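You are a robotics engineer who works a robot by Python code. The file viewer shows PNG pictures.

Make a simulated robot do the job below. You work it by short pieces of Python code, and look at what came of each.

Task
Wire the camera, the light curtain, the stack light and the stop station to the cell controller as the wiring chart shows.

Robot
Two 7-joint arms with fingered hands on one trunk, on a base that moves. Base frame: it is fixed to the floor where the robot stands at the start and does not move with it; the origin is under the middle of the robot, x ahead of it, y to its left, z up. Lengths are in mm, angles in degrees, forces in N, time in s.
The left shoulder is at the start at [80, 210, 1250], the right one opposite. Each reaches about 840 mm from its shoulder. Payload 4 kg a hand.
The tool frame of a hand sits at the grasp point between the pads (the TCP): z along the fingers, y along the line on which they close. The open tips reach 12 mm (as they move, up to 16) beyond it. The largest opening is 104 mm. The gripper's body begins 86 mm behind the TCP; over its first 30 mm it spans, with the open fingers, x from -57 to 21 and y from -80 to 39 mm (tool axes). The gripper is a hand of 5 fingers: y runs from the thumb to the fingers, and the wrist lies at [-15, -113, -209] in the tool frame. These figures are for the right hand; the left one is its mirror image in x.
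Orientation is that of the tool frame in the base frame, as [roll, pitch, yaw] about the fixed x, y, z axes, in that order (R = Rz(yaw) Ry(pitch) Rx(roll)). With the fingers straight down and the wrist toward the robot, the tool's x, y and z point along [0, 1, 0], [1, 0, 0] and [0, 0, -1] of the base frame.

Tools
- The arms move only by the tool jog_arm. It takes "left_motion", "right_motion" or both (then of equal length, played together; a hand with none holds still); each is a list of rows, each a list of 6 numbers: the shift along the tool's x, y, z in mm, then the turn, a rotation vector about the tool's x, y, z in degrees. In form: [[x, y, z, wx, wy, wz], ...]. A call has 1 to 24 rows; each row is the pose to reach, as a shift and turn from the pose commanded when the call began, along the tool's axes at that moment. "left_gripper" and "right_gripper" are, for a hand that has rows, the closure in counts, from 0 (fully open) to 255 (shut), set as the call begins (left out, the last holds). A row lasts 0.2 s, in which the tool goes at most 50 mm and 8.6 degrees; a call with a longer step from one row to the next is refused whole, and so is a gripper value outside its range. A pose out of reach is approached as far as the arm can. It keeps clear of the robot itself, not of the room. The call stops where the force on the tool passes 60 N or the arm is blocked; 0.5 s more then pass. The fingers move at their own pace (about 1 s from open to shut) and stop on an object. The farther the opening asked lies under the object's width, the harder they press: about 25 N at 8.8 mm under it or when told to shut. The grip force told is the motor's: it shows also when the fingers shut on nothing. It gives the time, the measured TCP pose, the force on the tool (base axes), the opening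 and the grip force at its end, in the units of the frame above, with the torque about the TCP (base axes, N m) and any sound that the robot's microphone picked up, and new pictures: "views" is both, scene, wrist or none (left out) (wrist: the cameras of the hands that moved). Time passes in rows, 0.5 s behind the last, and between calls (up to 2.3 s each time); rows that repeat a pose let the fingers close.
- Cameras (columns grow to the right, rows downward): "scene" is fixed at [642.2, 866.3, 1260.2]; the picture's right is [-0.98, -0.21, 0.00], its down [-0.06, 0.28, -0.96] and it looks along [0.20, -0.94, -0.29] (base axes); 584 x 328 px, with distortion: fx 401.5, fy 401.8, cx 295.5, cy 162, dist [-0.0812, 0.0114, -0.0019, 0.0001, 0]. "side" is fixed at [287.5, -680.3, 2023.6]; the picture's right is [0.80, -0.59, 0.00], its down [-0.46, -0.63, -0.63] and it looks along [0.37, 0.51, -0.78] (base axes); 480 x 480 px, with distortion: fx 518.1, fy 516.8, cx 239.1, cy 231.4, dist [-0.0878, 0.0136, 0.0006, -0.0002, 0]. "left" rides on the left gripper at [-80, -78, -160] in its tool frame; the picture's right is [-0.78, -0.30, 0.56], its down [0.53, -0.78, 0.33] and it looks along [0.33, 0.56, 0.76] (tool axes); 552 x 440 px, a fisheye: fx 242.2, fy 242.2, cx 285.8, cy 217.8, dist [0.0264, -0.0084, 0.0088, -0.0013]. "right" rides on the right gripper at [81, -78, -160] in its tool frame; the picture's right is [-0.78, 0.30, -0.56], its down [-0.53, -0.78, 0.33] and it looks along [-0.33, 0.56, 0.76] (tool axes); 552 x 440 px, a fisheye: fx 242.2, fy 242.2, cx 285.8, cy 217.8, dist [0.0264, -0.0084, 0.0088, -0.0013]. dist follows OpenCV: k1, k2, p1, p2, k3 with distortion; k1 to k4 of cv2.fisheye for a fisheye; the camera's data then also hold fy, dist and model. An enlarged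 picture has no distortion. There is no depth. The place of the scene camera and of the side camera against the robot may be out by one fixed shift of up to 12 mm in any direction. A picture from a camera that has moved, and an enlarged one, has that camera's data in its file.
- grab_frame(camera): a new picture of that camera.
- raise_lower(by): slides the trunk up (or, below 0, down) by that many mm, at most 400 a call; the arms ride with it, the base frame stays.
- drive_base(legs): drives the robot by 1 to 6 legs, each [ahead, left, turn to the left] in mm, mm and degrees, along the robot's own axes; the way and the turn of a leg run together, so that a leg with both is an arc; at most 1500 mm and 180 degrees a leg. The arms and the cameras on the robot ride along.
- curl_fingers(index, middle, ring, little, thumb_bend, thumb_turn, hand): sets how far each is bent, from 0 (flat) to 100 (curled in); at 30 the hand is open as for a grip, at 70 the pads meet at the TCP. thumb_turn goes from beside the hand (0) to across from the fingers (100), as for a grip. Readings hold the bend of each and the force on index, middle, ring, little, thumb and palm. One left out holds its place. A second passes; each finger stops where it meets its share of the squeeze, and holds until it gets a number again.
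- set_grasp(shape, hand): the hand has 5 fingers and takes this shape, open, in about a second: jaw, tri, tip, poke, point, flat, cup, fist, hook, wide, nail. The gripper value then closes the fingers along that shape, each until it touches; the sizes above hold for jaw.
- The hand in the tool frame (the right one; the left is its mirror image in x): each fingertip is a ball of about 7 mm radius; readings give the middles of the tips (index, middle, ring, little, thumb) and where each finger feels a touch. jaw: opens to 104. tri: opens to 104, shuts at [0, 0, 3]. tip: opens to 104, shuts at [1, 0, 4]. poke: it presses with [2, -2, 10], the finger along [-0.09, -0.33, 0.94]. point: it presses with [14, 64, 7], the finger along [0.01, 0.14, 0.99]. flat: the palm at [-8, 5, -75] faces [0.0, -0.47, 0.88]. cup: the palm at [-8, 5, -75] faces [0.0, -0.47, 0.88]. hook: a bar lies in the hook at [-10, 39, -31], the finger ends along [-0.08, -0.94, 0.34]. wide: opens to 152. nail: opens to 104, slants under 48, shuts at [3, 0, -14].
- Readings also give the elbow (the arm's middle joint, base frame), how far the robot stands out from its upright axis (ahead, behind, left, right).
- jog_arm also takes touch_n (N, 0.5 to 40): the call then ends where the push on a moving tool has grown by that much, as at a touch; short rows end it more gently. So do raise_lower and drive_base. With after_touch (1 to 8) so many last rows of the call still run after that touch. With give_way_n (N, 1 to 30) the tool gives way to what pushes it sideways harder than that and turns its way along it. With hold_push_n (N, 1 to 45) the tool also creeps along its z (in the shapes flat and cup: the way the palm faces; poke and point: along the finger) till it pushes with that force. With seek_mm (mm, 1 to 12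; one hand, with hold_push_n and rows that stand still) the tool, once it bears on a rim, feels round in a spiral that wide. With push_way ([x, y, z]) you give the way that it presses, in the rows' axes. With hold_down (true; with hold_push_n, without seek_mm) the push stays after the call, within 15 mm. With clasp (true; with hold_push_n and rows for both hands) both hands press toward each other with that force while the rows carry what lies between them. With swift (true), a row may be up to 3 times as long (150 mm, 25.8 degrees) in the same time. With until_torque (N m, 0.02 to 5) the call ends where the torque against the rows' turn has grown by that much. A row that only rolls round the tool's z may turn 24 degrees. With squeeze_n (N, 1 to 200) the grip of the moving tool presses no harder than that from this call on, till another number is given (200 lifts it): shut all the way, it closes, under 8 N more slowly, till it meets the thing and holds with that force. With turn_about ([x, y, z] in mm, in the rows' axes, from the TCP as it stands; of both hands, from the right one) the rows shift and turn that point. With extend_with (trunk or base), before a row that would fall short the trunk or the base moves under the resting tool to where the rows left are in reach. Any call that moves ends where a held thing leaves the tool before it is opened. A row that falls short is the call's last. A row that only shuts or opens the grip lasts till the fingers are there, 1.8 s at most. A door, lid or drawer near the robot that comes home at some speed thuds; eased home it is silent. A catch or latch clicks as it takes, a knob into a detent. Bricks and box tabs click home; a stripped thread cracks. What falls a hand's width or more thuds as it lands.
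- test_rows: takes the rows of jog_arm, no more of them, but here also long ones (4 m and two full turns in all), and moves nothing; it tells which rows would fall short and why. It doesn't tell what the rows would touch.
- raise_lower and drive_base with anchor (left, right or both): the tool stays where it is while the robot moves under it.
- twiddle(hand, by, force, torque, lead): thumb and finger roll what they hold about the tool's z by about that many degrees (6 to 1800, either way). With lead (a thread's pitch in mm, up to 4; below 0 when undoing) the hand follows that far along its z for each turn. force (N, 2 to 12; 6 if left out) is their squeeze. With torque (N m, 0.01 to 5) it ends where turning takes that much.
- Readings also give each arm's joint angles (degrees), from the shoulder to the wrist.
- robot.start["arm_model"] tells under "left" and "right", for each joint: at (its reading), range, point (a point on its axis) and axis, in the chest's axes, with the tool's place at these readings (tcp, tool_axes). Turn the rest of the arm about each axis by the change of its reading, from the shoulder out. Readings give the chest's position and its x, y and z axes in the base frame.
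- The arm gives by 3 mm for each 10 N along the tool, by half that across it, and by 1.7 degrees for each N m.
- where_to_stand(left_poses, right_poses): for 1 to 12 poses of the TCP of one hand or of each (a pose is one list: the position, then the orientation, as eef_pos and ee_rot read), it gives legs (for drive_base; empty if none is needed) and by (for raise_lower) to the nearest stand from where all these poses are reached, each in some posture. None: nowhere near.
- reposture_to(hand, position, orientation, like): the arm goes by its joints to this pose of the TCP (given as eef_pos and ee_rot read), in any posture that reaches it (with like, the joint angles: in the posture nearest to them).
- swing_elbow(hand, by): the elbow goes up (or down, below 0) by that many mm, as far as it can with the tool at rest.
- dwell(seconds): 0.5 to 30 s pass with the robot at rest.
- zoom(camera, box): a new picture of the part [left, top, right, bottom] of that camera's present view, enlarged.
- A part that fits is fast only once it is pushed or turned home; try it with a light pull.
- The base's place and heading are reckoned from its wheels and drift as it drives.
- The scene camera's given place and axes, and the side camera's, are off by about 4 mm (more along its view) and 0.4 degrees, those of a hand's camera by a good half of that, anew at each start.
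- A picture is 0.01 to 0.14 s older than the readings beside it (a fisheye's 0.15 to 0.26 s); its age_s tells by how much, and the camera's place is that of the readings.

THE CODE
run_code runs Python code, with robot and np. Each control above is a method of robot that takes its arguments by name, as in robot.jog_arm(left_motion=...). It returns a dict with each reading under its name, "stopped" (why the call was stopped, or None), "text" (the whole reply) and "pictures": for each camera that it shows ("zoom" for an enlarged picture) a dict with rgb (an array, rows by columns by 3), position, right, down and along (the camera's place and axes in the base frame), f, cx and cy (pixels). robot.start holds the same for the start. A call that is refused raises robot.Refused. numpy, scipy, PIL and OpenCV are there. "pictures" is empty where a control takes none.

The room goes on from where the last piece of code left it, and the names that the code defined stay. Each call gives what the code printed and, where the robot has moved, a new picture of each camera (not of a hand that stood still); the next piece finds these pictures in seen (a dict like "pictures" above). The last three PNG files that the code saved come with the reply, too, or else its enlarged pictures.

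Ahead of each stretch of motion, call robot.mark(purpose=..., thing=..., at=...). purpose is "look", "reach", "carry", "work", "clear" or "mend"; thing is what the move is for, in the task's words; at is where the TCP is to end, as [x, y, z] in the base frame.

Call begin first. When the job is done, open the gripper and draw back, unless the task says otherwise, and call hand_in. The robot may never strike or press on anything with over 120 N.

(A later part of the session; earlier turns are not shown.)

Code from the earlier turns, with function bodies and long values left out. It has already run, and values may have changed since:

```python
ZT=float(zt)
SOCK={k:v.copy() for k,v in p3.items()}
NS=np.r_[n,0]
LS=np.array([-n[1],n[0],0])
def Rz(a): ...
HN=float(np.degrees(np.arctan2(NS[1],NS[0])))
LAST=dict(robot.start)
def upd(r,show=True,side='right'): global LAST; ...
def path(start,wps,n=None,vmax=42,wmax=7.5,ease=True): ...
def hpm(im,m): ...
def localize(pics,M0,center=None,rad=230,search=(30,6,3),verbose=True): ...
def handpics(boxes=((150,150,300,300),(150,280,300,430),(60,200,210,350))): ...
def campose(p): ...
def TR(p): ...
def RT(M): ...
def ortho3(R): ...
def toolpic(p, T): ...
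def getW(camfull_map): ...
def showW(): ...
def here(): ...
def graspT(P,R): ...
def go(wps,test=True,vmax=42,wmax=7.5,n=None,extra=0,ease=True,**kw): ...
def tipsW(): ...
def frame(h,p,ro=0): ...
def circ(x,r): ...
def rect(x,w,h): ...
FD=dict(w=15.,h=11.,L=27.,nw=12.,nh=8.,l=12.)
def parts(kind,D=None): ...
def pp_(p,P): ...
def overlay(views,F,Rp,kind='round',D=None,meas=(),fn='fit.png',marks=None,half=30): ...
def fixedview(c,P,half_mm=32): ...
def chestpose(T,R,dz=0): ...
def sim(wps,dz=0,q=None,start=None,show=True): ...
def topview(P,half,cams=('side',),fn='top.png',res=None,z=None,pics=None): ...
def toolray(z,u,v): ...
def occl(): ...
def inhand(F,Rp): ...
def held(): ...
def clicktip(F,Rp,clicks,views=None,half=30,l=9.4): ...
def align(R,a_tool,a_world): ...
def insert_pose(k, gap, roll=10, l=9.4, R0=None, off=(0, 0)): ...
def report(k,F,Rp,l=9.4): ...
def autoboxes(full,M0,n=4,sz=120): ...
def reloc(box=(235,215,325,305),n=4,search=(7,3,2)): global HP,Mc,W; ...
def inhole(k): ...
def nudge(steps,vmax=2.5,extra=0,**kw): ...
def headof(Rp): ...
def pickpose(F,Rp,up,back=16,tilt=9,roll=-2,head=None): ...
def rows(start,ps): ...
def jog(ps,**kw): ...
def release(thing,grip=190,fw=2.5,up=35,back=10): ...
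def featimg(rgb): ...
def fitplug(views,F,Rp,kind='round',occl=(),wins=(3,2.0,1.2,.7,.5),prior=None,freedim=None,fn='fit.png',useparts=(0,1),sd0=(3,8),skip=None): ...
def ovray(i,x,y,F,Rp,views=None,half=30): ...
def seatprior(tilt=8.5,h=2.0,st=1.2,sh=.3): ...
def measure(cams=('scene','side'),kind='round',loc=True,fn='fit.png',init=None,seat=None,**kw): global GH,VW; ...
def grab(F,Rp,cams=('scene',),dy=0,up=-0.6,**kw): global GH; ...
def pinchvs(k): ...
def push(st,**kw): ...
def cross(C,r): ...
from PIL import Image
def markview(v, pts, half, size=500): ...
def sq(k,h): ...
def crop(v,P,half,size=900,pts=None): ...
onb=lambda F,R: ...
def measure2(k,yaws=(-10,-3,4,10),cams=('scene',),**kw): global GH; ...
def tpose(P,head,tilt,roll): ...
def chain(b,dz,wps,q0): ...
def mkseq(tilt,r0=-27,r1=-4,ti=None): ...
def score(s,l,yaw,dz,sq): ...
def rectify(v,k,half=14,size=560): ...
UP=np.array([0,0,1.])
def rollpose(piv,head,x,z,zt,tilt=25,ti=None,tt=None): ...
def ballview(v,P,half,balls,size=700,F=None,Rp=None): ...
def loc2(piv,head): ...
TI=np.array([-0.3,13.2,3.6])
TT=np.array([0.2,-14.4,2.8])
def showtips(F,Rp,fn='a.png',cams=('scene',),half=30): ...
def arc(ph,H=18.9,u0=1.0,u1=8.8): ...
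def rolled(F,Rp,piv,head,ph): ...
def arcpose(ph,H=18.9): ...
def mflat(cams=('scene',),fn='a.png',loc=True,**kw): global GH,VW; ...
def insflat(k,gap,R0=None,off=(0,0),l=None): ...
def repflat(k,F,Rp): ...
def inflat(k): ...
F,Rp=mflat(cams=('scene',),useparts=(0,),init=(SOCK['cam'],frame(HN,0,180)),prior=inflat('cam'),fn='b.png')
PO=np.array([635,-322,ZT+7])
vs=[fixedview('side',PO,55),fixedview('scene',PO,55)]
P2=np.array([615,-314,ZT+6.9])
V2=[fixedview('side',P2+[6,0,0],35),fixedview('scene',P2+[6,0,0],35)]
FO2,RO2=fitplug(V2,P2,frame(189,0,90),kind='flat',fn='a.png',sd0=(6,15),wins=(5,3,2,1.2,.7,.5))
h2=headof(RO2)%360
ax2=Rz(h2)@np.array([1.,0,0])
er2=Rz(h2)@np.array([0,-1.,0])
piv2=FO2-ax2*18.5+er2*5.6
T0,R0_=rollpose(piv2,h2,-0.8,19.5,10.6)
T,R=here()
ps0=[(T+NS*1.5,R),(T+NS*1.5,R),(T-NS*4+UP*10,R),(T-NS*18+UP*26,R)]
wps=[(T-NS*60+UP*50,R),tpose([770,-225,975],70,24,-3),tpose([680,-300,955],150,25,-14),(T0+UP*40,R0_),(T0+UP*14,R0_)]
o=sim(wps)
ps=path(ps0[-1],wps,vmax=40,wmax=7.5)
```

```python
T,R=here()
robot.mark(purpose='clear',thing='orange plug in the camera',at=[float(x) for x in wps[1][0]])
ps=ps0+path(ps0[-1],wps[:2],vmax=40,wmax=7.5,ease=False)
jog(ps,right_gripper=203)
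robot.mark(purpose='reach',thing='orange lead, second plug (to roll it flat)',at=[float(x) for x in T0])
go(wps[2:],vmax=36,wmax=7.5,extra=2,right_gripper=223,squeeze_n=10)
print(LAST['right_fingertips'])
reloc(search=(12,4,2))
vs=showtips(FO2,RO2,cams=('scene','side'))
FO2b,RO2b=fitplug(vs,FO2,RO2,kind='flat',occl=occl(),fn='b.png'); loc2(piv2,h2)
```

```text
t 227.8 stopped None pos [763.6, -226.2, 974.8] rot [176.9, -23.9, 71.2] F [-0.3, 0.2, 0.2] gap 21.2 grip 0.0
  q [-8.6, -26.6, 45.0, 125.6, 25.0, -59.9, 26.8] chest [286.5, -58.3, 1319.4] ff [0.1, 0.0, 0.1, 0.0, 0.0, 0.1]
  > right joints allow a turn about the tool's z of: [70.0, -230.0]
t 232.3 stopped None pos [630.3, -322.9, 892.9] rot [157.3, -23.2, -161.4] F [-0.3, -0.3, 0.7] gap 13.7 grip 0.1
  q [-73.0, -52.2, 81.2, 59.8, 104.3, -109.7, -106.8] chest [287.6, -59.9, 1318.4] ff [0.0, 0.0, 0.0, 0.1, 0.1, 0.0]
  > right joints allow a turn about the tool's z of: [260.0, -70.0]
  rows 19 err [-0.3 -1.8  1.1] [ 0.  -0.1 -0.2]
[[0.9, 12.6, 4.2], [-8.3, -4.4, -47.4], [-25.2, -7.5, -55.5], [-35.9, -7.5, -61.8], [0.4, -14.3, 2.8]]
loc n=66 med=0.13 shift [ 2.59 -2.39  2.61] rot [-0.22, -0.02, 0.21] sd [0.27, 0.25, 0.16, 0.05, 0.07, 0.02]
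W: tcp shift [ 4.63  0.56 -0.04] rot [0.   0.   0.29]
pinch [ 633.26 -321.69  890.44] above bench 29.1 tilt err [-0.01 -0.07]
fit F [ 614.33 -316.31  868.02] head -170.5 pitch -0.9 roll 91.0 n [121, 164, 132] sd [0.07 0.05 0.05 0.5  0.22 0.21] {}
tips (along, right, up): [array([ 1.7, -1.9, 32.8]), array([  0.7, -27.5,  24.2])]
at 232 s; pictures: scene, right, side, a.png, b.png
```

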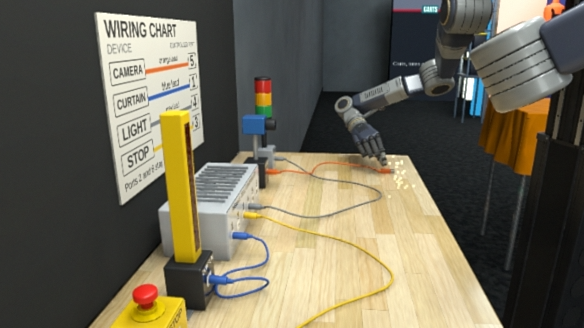

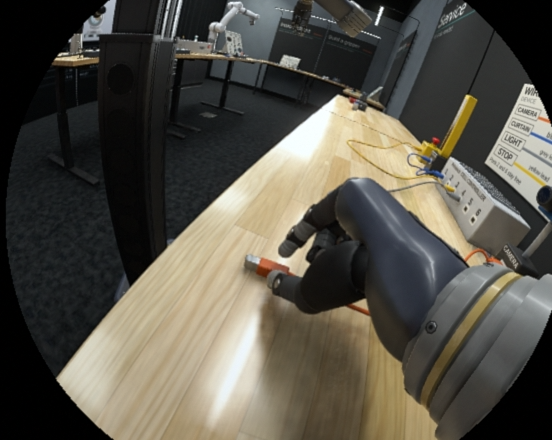

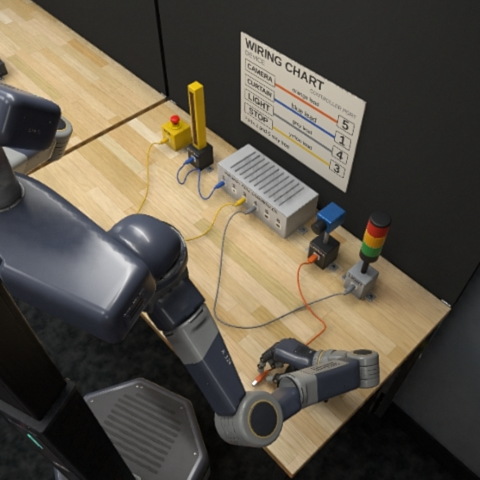

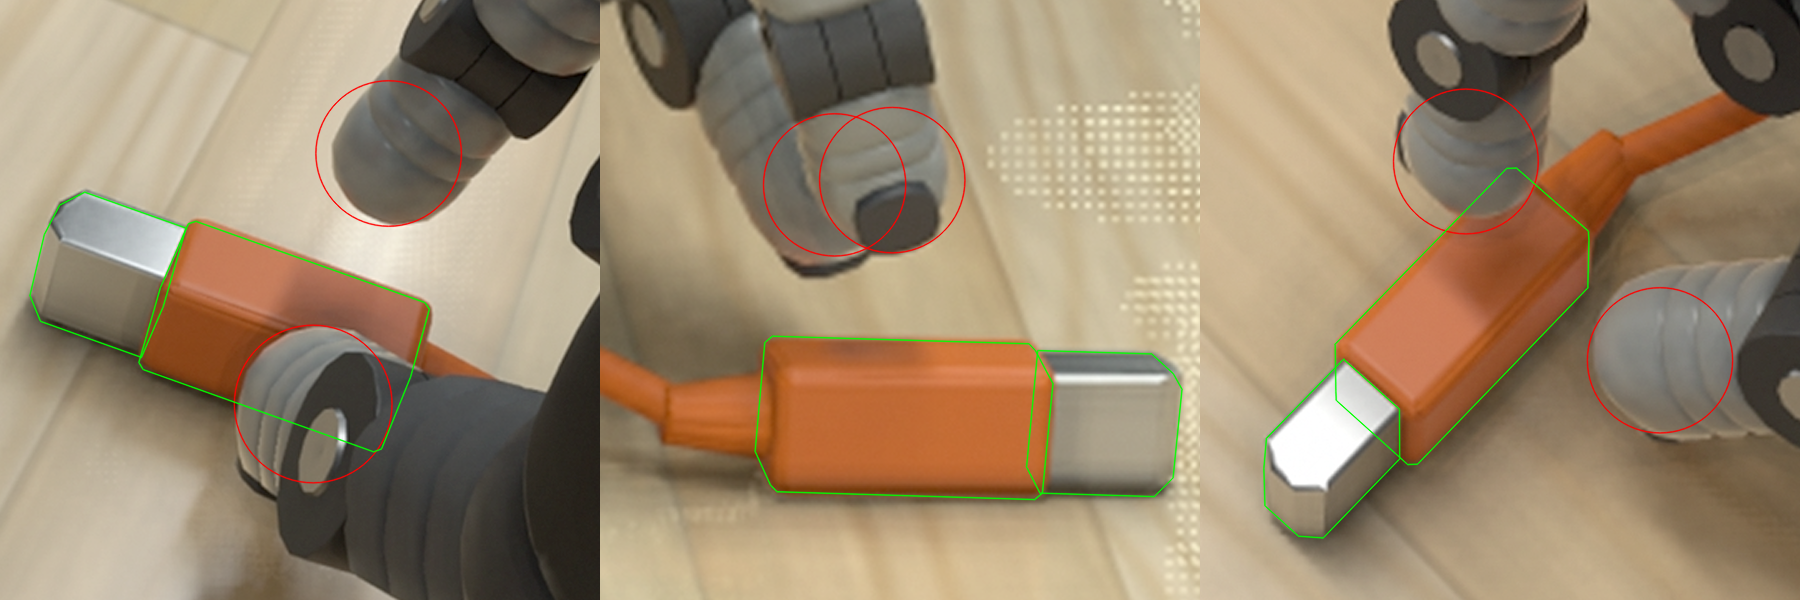

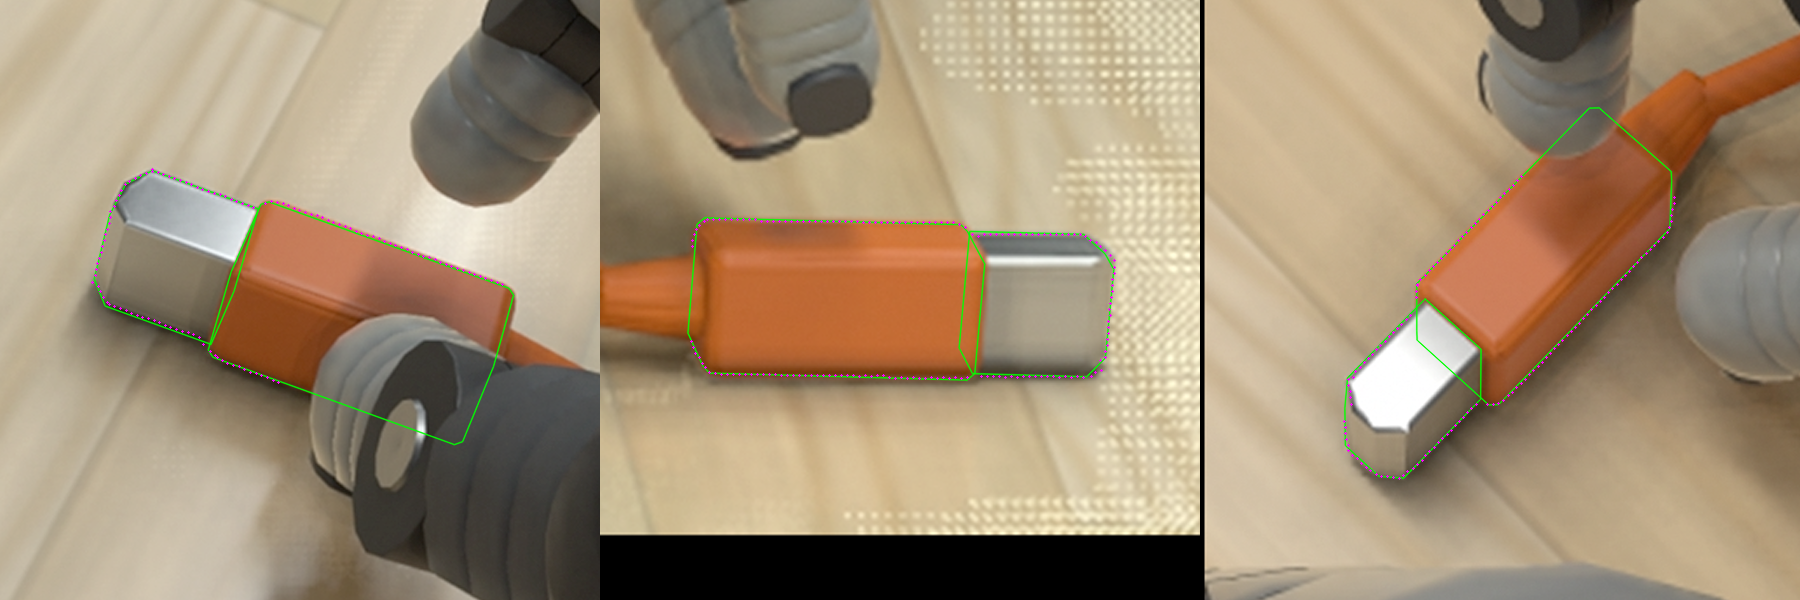

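```python
def arcpose2(ph,H=18.9): 
    x,z=arc(ph,H,u1=9.5); return rollpose(piv2,h2,x,z,10.6+0.3*ph/90)
A0=arcpose2(0)
ps=[(A0[0]+UP*z,A0[1]) for z in (9,4.5,1.5,0)]+[A0]+[arcpose2(p) for p in (11,23,35,47,59,71)]+[arcpose2(82,19.2),arcpose2(90,19.8),arcpose2(90,19.8),arcpose2(90,19.8)]
t=robot.test_rows(right_motion=rows(here(),ps))['text']; print(t[:200]); assert 'every row is in reach' in t
robot.mark(purpose='work',thing='second orange plug, rolled onto its flat side',at=[float(x) for x in ps[-1][0]])
jog(ps,touch_n=14)
print(LAST['right_fingertips'],LAST.get('right_touch'))
reloc(); loc2(piv2,h2)
Fg,Rg=rolled(FO2,RO2,piv2,h2,87); Fg=Fg-er2*1.2+UP*0.5
F,Rp=mflat(cams=('scene','side'),init=(Fg,Rg),loc=False)
```

```text
every row is in reach
right fingertips at the last pose, as now bent (base frame): [[621.0, -287.0, 871.0], [653.0, -298.0, 914.0], [673.0, -298.0, 915.0], [685.0, -297.0, 916.0], [627.0, -313.0, 872.
t 235.5 stopped None pos [626.4, -300.2, 873.7] rot [-179.2, -24.9, -170.9] F [0.8, 1.2, 0.0] gap 13.8 grip 0.0
  q [-68.0, -52.6, 73.9, 81.0, 89.5, -95.7, -86.7] chest [287.6, -59.7, 1318.4] ff [0.0, 0.0, 0.0, 0.1, 0.1, 0.0]
  > right joints allow a turn about the tool's z of: [180.0, -110.0]
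[[0.9, 12.6, 4.2], [-8.3, -4.4, -47.4], [-25.2, -7.5, -55.5], [-35.9, -7.5, -61.8], [0.4, -14.3, 2.8]] None
loc n=114 med=0.18 shift [ 2.72 -0.49  3.  ] rot [-0.15, -0.05, 0.26] sd [0.09, 0.11, 0.1, 0.02, 0.02, 0.01]
W: tcp shift [4.76 1.96 1.21] rot [0.  0.  0.3]
pinch [ 629.65 -298.53  872.31] above bench 11.0 tilt err [-0.12 -0.03]
tips (along, right, up): [array([ 1.4, 22. , 10. ]), array([ 0.4, -4.9, 11.4])]
fit F [ 611.15 -305.15  867.24] head -162.6 pitch -0.3 roll 174.4 n [109, 99, 92] sd [0.1  0.08 0.07 0.61 0.44 0.42] {}
in hand: F [15.7 -3.3 15.8] axis tilt 25.1 yaw -8.5 grip behind front 19.0 axis off tips [-2.   0.1  4.2]
   roll in hand -2.6
at 236 s; pictures: scene, right, side, a.png
```

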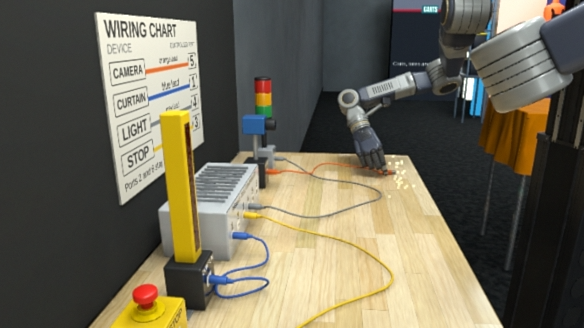

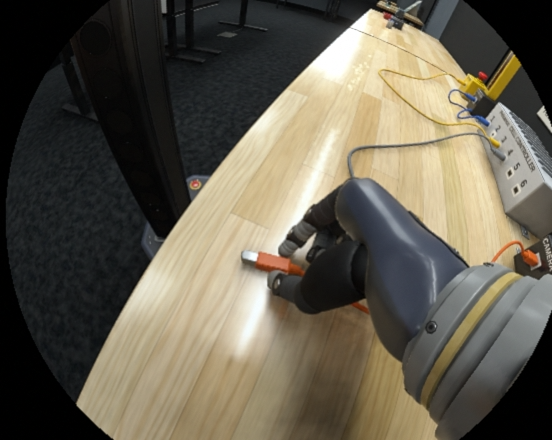

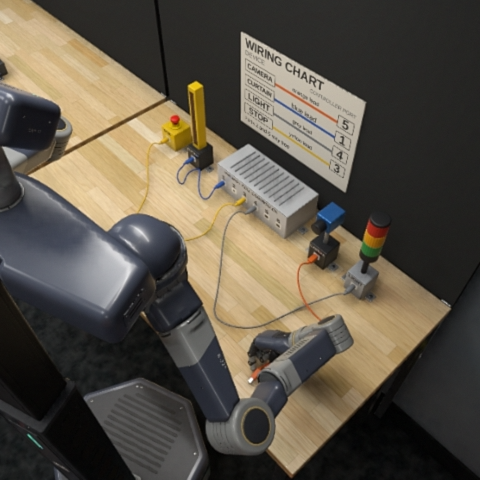

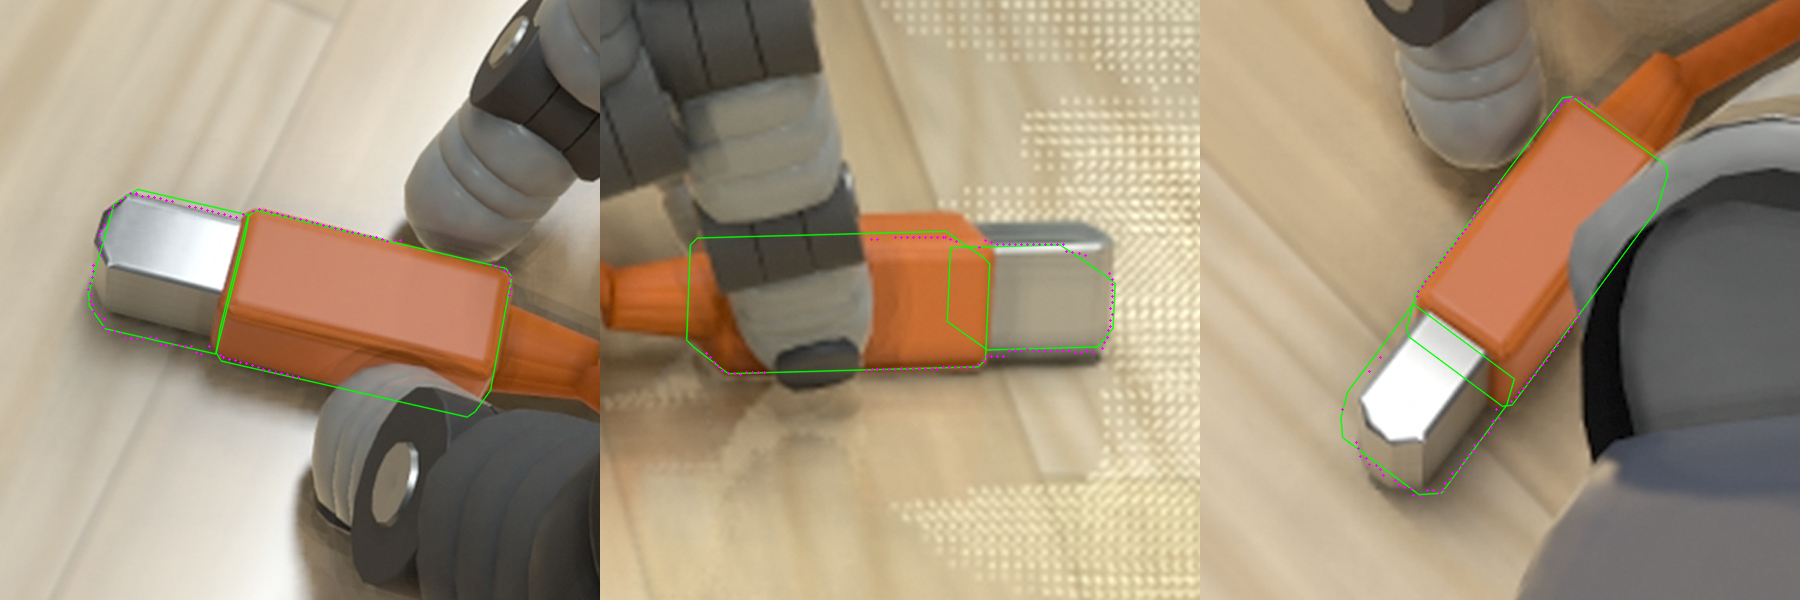

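```python
F,Rp=mflat(cams=('scene','side'),init=(F+UP*0.8,frame(197,0,90)),loc=False)
FO2,RO2=F,Rp
h2=headof(RO2)%360; ax2=Rz(h2)@np.array([1.,0,0]); er2=Rz(h2)@np.array([0,-1.,0])
piv2=FO2-ax2*18.5+er2*5.6; piv2[2]=ZT; loc2(piv2,h2)
T,R=here(); print([np.array([(p-piv2)@ax2,(p-piv2)@er2,p[2]-ZT]).round(1) for p in (T+R@TI,T+R@TT)])
hh=h2-3
A0=rollpose(piv2,hh,-1.8,21.5,12.4)
ps=path((T,R),[rollpose(piv2,hh,7.5,18,13),rollpose(piv2,hh,4,22.5,14),A0],vmax=6,wmax=6)
print(len(ps),robot.test_rows(right_motion=rows((T,R),ps+[rollpose(piv2,hh,-1.8,19,10.6)]))['text']); sim([A0])
```

```text
fit F [ 610.8  -305.2   867.87] head -163.9 pitch -1.4 roll 91.5 n [114, 114, 120] sd [0.07 0.04 0.05 0.49 0.32 0.23] {}
in hand: F [16.3 -3.3 15.4] axis tilt 26.2 yaw -7.1 grip behind front 19.4 axis off tips [-1.7 -0.3  3.3]
   roll in hand -89.3
tips (along, right, up): [array([-1.8,  8.2, 10. ]), array([  0.1, -18.6,  11.4])]
[array([-3.2,  8.6, 10. ]), array([ -0. , -18.8,  11.3])]
5 every row is in reach
right fingertips at the last pose, as now bent (base frame): [[621.0, -298.0, 880.0], [657.0, -321.0, 915.0], [676.0, -320.0, 915.0], [689.0, -318.0, 915.0], [628.0, -323.0, 872.0]]
3 end [ -77  -54   74   58  109 -106 -110    0    0] min [ -77  -54   74   58   95 -106 -110] max [ -70  -52   76   74  109 -100  -94    0    0]
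at 236 s; pictures: scene, side, a.png
```

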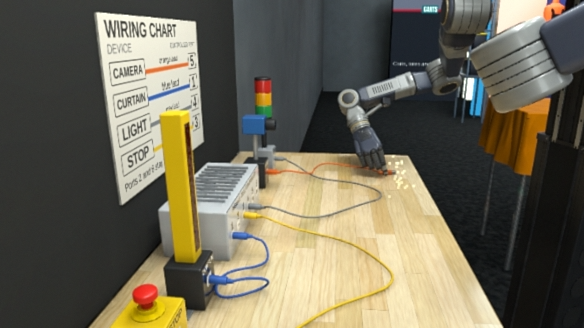

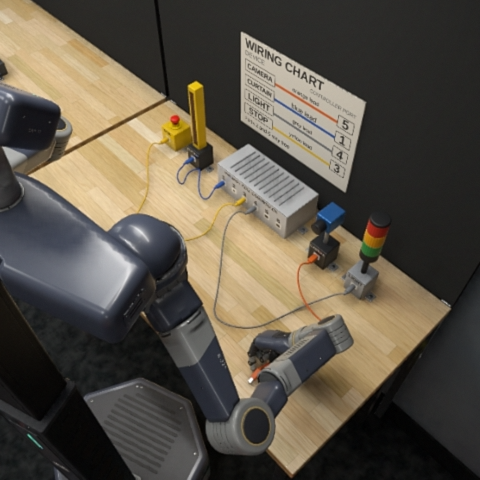

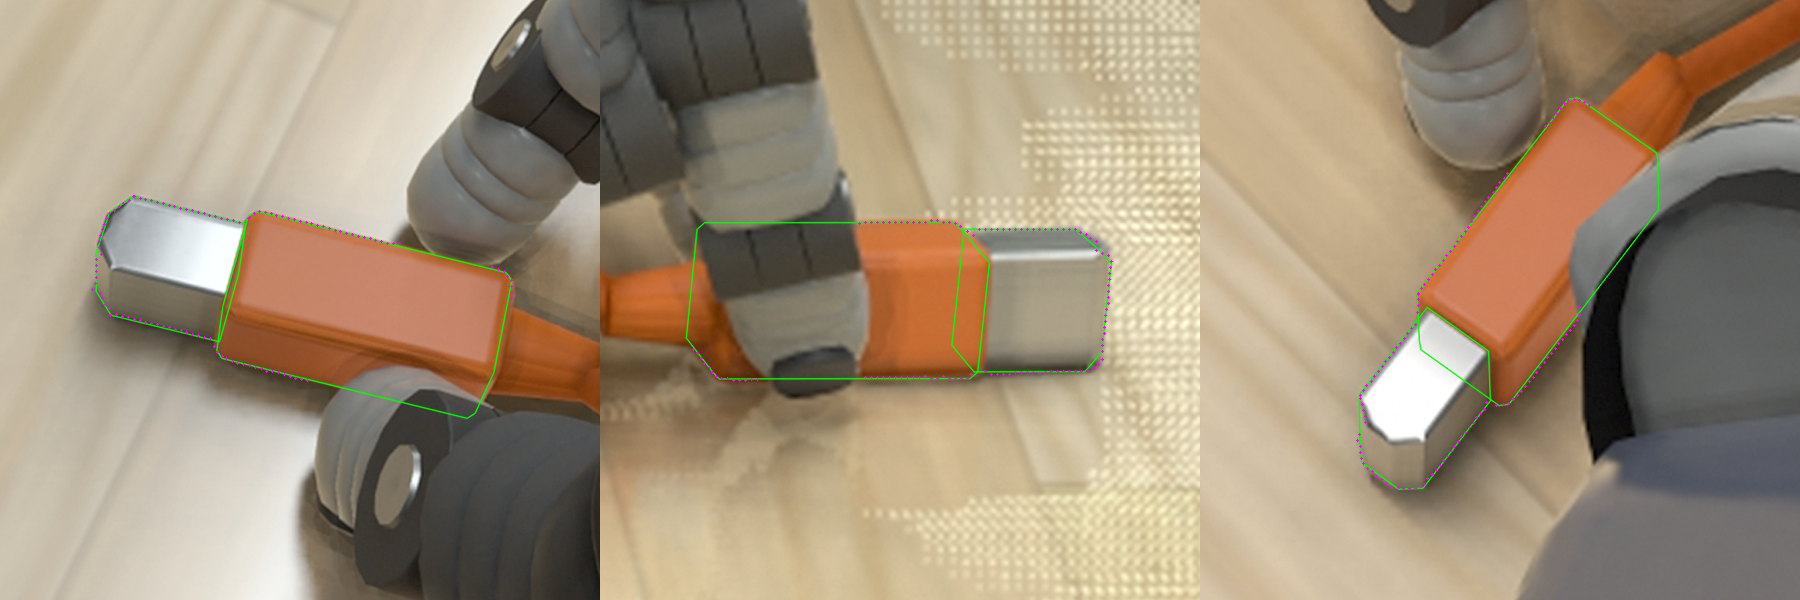

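```python
A0=rollpose(piv2,hh,-2.3,21.5,13.6)
robot.mark(purpose='mend',thing='second orange plug, to roll it flat',at=[float(x) for x in A0[0]])
go([rollpose(piv2,hh,8.3,17.5,13),rollpose(piv2,hh,4,22.5,14.3),A0],vmax=6,wmax=6,extra=1)
reloc(); F,Rp=mflat(cams=('scene','side'),init=(FO2,RO2),loc=False)
FO2,RO2=F,Rp
h2=headof(RO2)%360; ax2=Rz(h2)@np.array([1.,0,0]); er2=Rz(h2)@np.array([0,-1.,0])
piv2=FO2-ax2*18.5+er2*5.6; piv2[2]=ZT
def loc3():
    T,R=here(); print('model tips',[np.array([(p-piv2)@ax2,(p-piv2)@er2,p[2]-ZT]).round(1) for p in (T+R@TI,T+R@TT)])
loc3()
```

```text
t 237.0 stopped None pos [626.8, -311.0, 881.7] rot [159.6, -23.6, -158.8] F [-0.4, 0.4, 0.2] gap 13.8 grip 0.1
  q [-73.9, -51.2, 79.6, 62.4, 101.5, -107.9, -105.9] chest [287.6, -59.8, 1318.4] ff [0.0, 0.0, 0.1, 0.0, 0.0, 0.0]
  > right joints allow a turn about the tool's z of: [180.0, -80.0]
  rows 6 err [-0.2  0.8  1.1] [ 0.1  0.  -0.1]
loc n=60 med=0.13 shift [ 3.76 -0.83  3.62] rot [-0.06, -0.07, 0.16] sd [0.18, 0.22, 0.22, 0.05, 0.05, 0.02]
W: tcp shift [4.71 2.05 1.1 ] rot [0.  0.  0.2]
pinch [ 629.83 -308.49  880.34] above bench 19.0 tilt err [0.07 0.02]
fit F [ 610.8  -305.18  867.92] head -164.5 pitch -1.0 roll 91.2 n [109, 130, 129] sd [0.07 0.05 0.05 0.56 0.32 0.23] {}
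in hand: F [10.5  3.1 23.4] axis tilt 25.1 yaw -3.0 grip behind front 17.1 axis off tips [-5.7  4.8 12.6]
   roll in hand -68.2
model tips [array([ 0.2, -1.1, 22.5]), array([  1.5, -27.5,  14.5])]
at 237 s; pictures: scene, right, side, a.png
```

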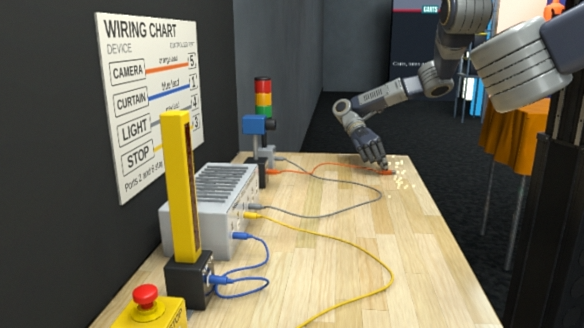

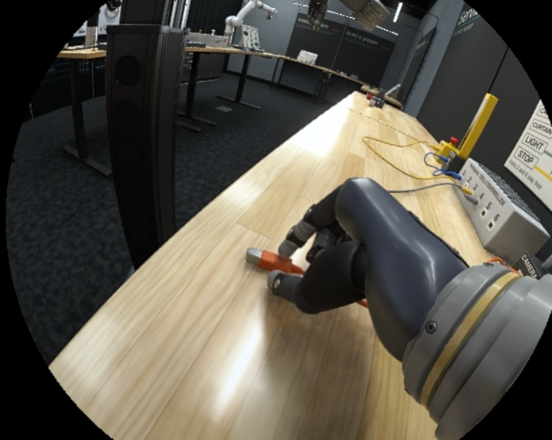

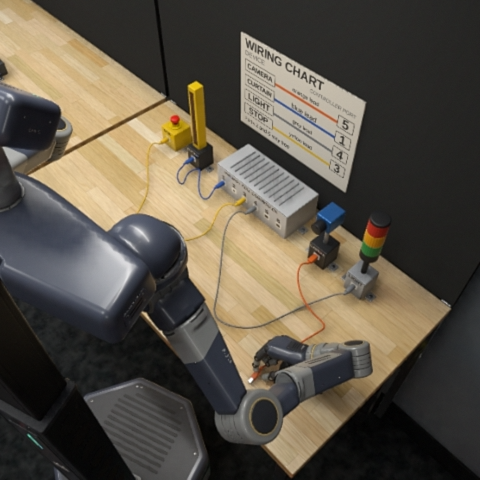

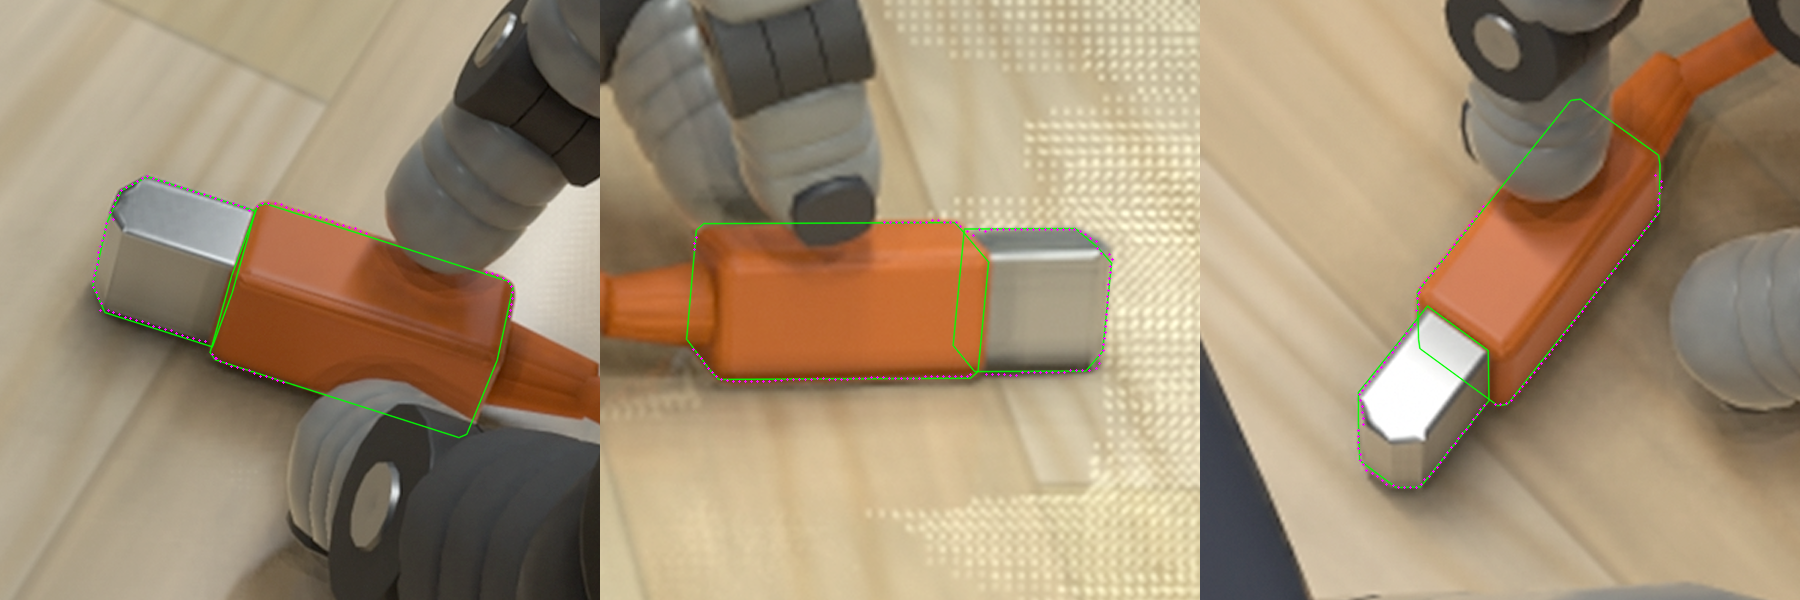

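```python
T,R=here()
jog([(T-er2*0.9-UP*z,R) for z in (2,3.2,4.0,4.0)])
print(LAST['right_fingertips'],LAST.get('right_touch'))
reloc(); loc3()
```

```text
t 238.2 stopped None pos [627.4, -310.9, 880.4] rot [159.3, -23.6, -158.7] F [-1.4, 0.5, 5.5] gap 10.2 grip 0.0
  q [-74.6, -51.1, 79.8, 61.3, 101.5, -108.1, -106.6] chest [286.6, -59.6, 1319.1] ff [6.1, 0.0, 0.0, 0.0, 0.0, 0.1]
  > right joints allow a turn about the tool's z of: [180.0, -80.0]
[[0.3, 15.8, 4.9], [-8.3, -4.4, -47.4], [-25.2, -7.5, -55.5], [-35.9, -7.5, -61.8], [0.4, -14.3, 2.8]] [[-4.2, 16.9, 11.0], None, None, None, None]
loc n=74 med=0.26 shift [ 3.96 -0.62  3.34] rot [-0.09, -0.26, 0.17] sd [0.16, 0.19, 0.11, 0.02, 0.04, 0.01]
W: tcp shift [4.52 0.97 0.64] rot [0.   0.   0.37]
pinch [ 630.23 -309.46  878.59] above bench 17.3 tilt err [-0.04 -0.06]
model tips [array([ 0.1, -2.2, 20.8]), array([  1.3, -28.6,  12.7])]
at 238 s; pictures: scene, right, side, 1101_zoom.png, 1102_zoom.png, 1103_zoom.png
```

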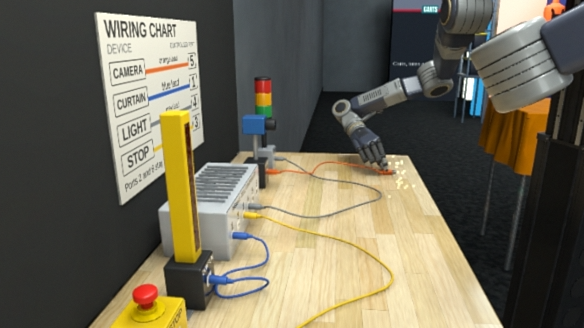

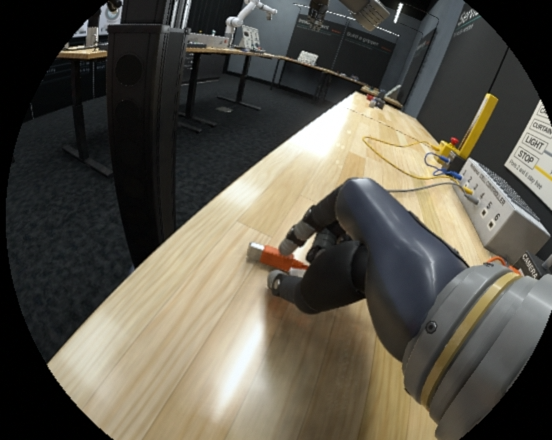

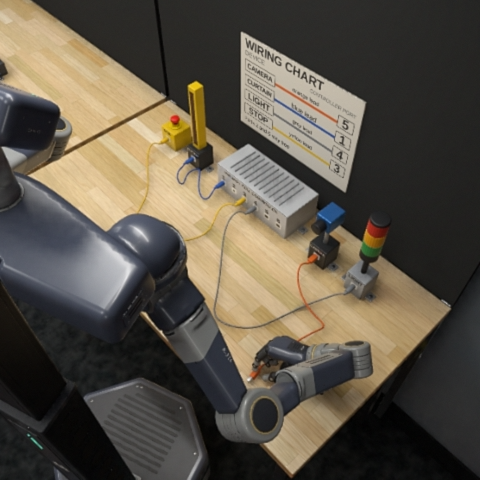

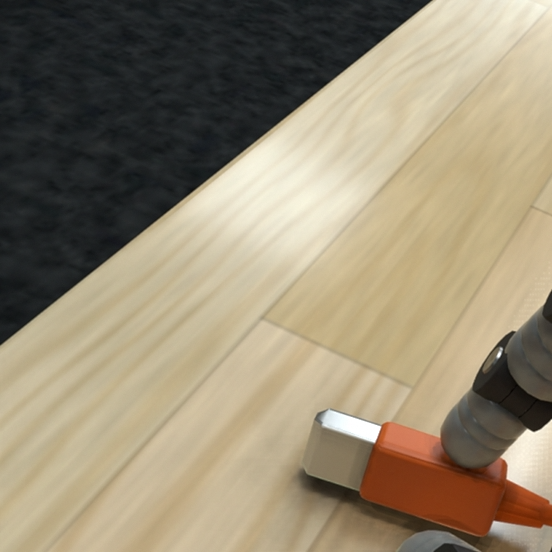

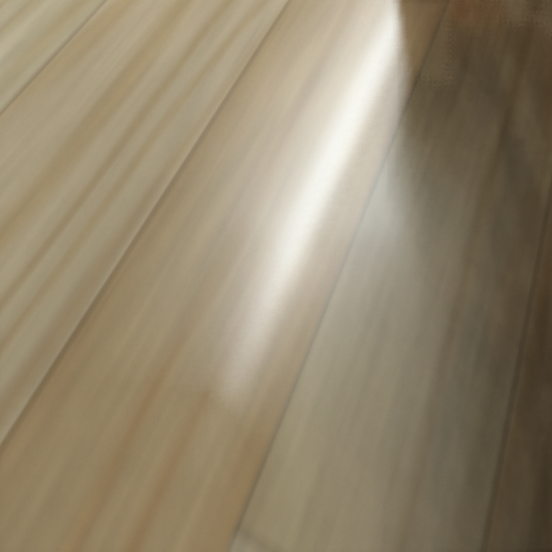

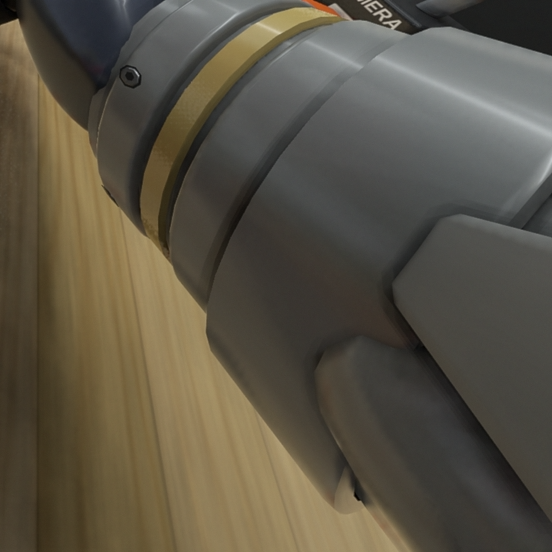

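```python
F,Rp=mflat(cams=('scene','side'),init=(FO2,RO2),loc=False,fn='b.png')
T,R=here()
def l3(p): return np.array([(p-piv2)@ax2,(p-piv2)@er2,p[2]-ZT]).round(1)
print('touch',l3(T+R@np.array(LAST['right_touch'][0])),'tip',l3(T+R@np.array(LAST['right_fingertips'][0])),'plug centre at grip',l3(F-Rp[:,0]*18.5))
vs=showtips(F,Rp,cams=('scene','side'),half=22)
```

```text
fit F [ 611.23 -305.61  867.85] head -163.9 pitch -1.3 roll 91.8 n [74, 123, 130] sd [0.09 0.06 0.05 0.6  0.35 0.25] {}
in hand: F [10.9  4.1 22. ] axis tilt 25.3 yaw -3.6 grip behind front 17.1 axis off tips [-4.9  4.4 10.9]
   roll in hand -67.2
touch [-0.6  4.  14.1] tip [ 1.1  0.6 20.7] plug centre at grip [-0.3 -5.9  6.9]
at 239 s; pictures: b.png, a.png
```

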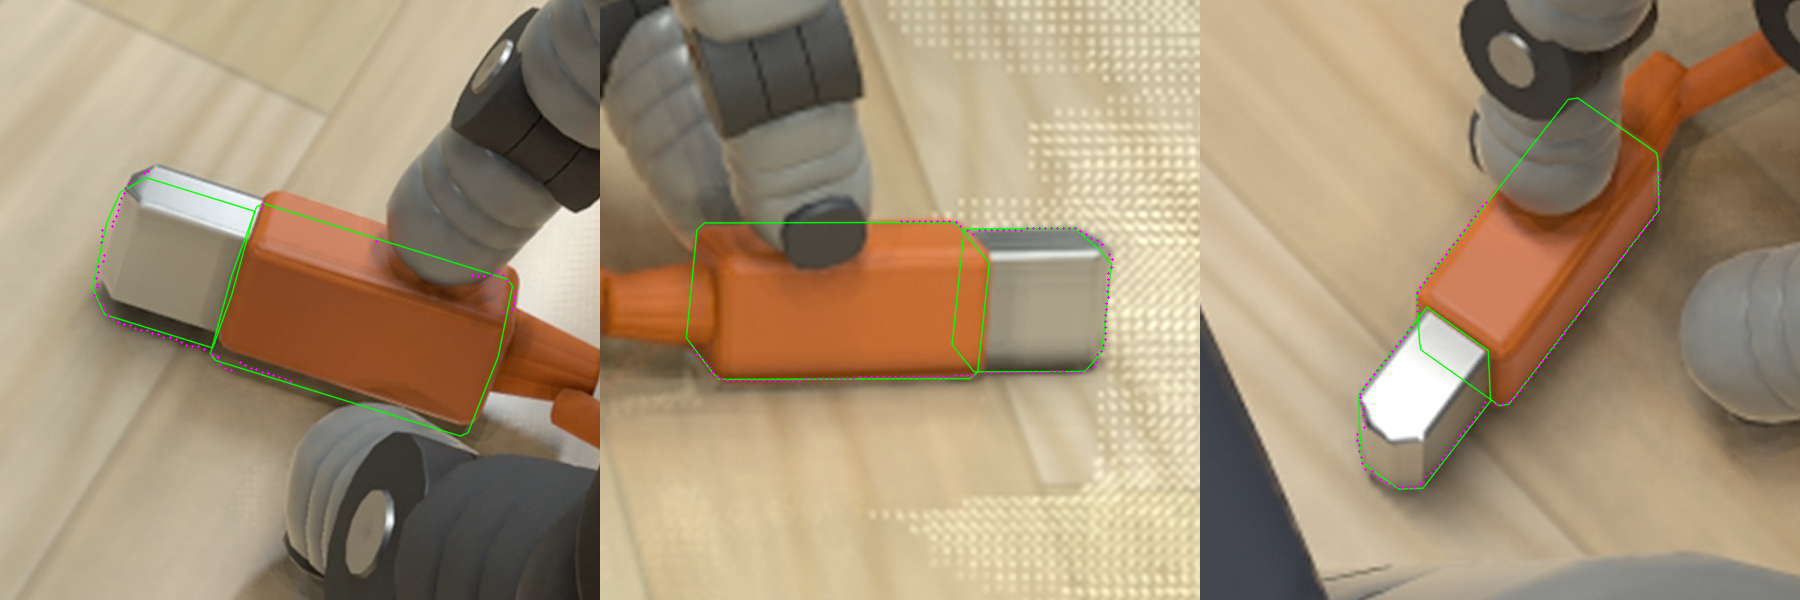

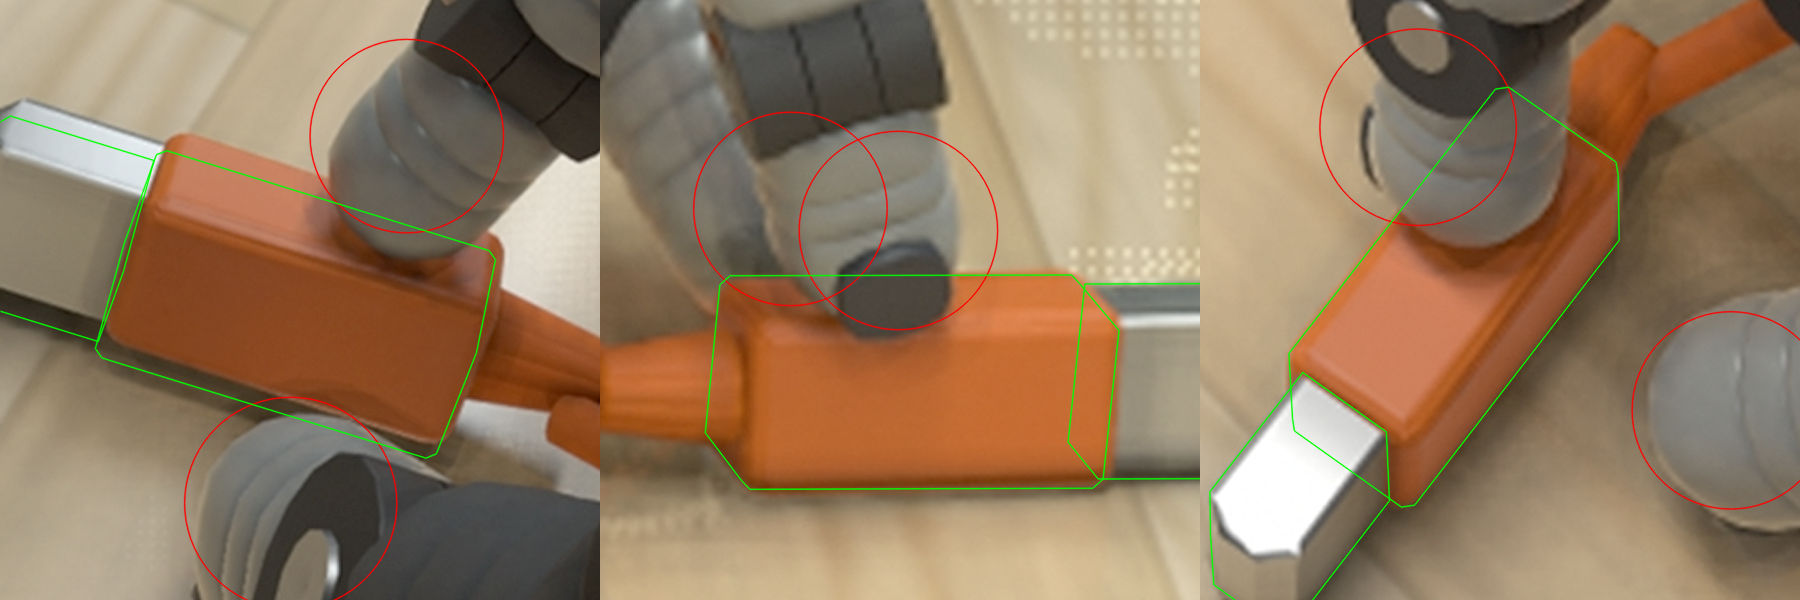

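```python
r=robot.grab_frame(camera='right'); print(r['text'][:600]); print(r['pictures']['right']['age_s'])
vs=showtips(F,Rp,cams=('scene','side'),half=22); print([v['age_s'] for v in vs])
r2=robot.test_rows(right_motion=[[0,0,0,0,0,0]]); print(r2['text'])
```

```text
taken
0.197
[0.197, 0.124, 0.131]
every row is in reach
right fingertips at the last pose, as now bent (base frame): [[621.0, -299.0, 879.0], [657.0, -321.0, 914.0], [676.0, -320.0, 914.0], [689.0, -319.0, 914.0], [629.0, -325.0, 870.0]]
at 239 s; pictures: scene, side, a.png
```

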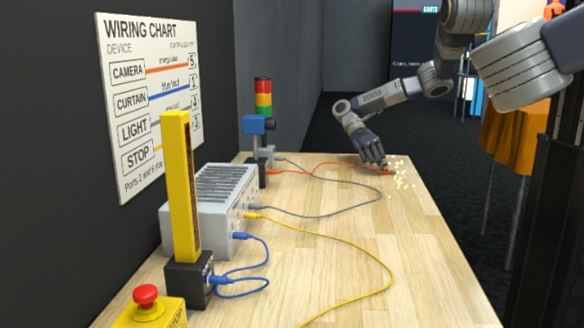

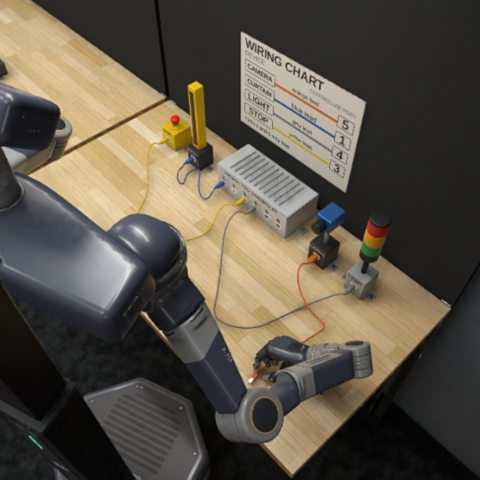

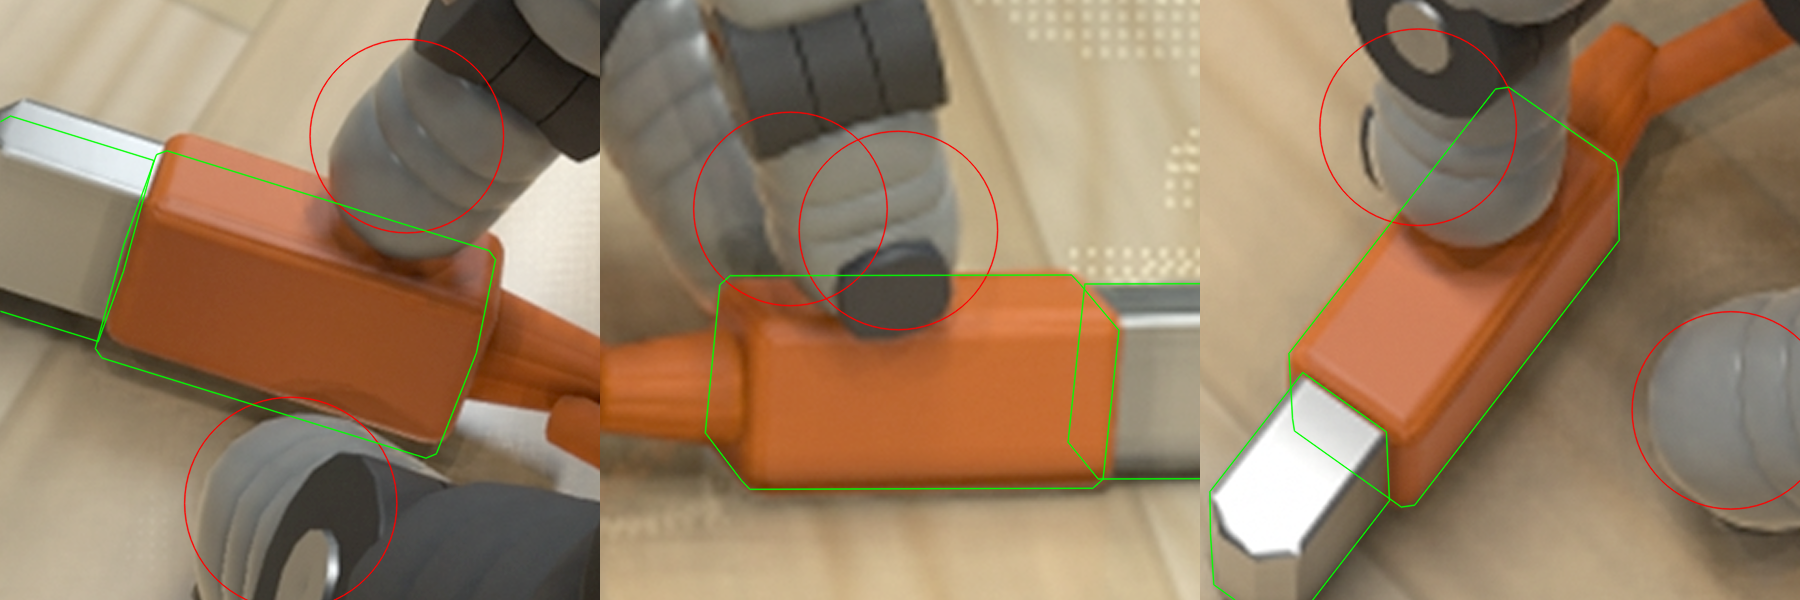

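```python
T,R=here(); Tc=T+(-2.0+2.2)*er2+(18.5-20.8)*UP; start=(Tc,R)
def arcpose2(ph,H=18.4): 
    x,z=arc(ph,H,u0=2.0,u1=9.5); return rollpose(piv2,hh,x,z,10.6)
ps=[arcpose2(p) for p in (10,20,30,40,50,50,50)]
robot.mark(purpose='work',thing='second orange plug, rolled onto its flat side',at=[float(x) for x in arcpose2(90)[0]])
upd(robot.jog_arm(right_motion=rows(start,ps))); CMD=ps[-1]
print(LAST['right_fingertips'],LAST.get('right_touch'))
reloc(); loc3(); print('wanted',np.round(arc(50,18.4,2,9.5),1))
Fg,Rg=rolled(FO2,RO2,piv2,h2,50)
F,Rp=mflat(cams=('scene','side'),init=(Fg,Rg),loc=False,sd0=(4,25)); print(l3(F-Rp[:,0]*18.5))
```

```text
t 240.6 stopped None pos [625.6, -299.8, 878.0] rot [164.3, -24.2, -160.6] F [-0.7, 1.2, 1.9] gap 13.2 grip 0.1
  q [-72.4, -51.4, 77.0, 68.1, 99.5, -103.7, -101.2] chest [287.1, -59.7, 1318.7] ff [2.1, 0.1, 0.0, 0.0, 0.0, 0.0]
  > right joints allow a turn about the tool's z of: [180.0, -90.0]
[[0.6, 13.9, 4.1], [-8.3, -4.4, -47.4], [-25.2, -7.5, -55.5], [-35.9, -7.5, -61.8], [0.4, -14.3, 2.8]] [[-1.3, 9.7, 6.3], None, None, None, None]
loc n=84 med=0.33 shift [ 3.8  -2.38  3.43] rot [-0.18, -0.12, 0.18] sd [0.2, 0.2, 0.2, 0.04, 0.05, 0.02]
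W: tcp shift [4.4  1.21 0.34] rot [0.   0.   0.28]
pinch [ 628.35 -298.31  875.83] above bench 14.5 tilt err [-0.12 -0.03]
model tips [array([-1.1,  9.3, 17. ]), array([  0.2, -17.6,  11.1])]
wanted [10.1 16.6]
fit F [ 609.42 -299.31  870.28] head -164.8 pitch -0.3 roll 138.3 n [109, 123, 123] sd [0.07 0.05 0.05 0.58 0.24 0.27] {}
in hand: F [14.6  1.9 16.5] axis tilt 24.8 yaw -2.3 grip behind front 18.2 axis off tips [-2.4  2.7  5.4]
   roll in hand -24.5
[-0.2  0.3  9. ]
at 241 s; pictures: scene, right, side, a.png
```

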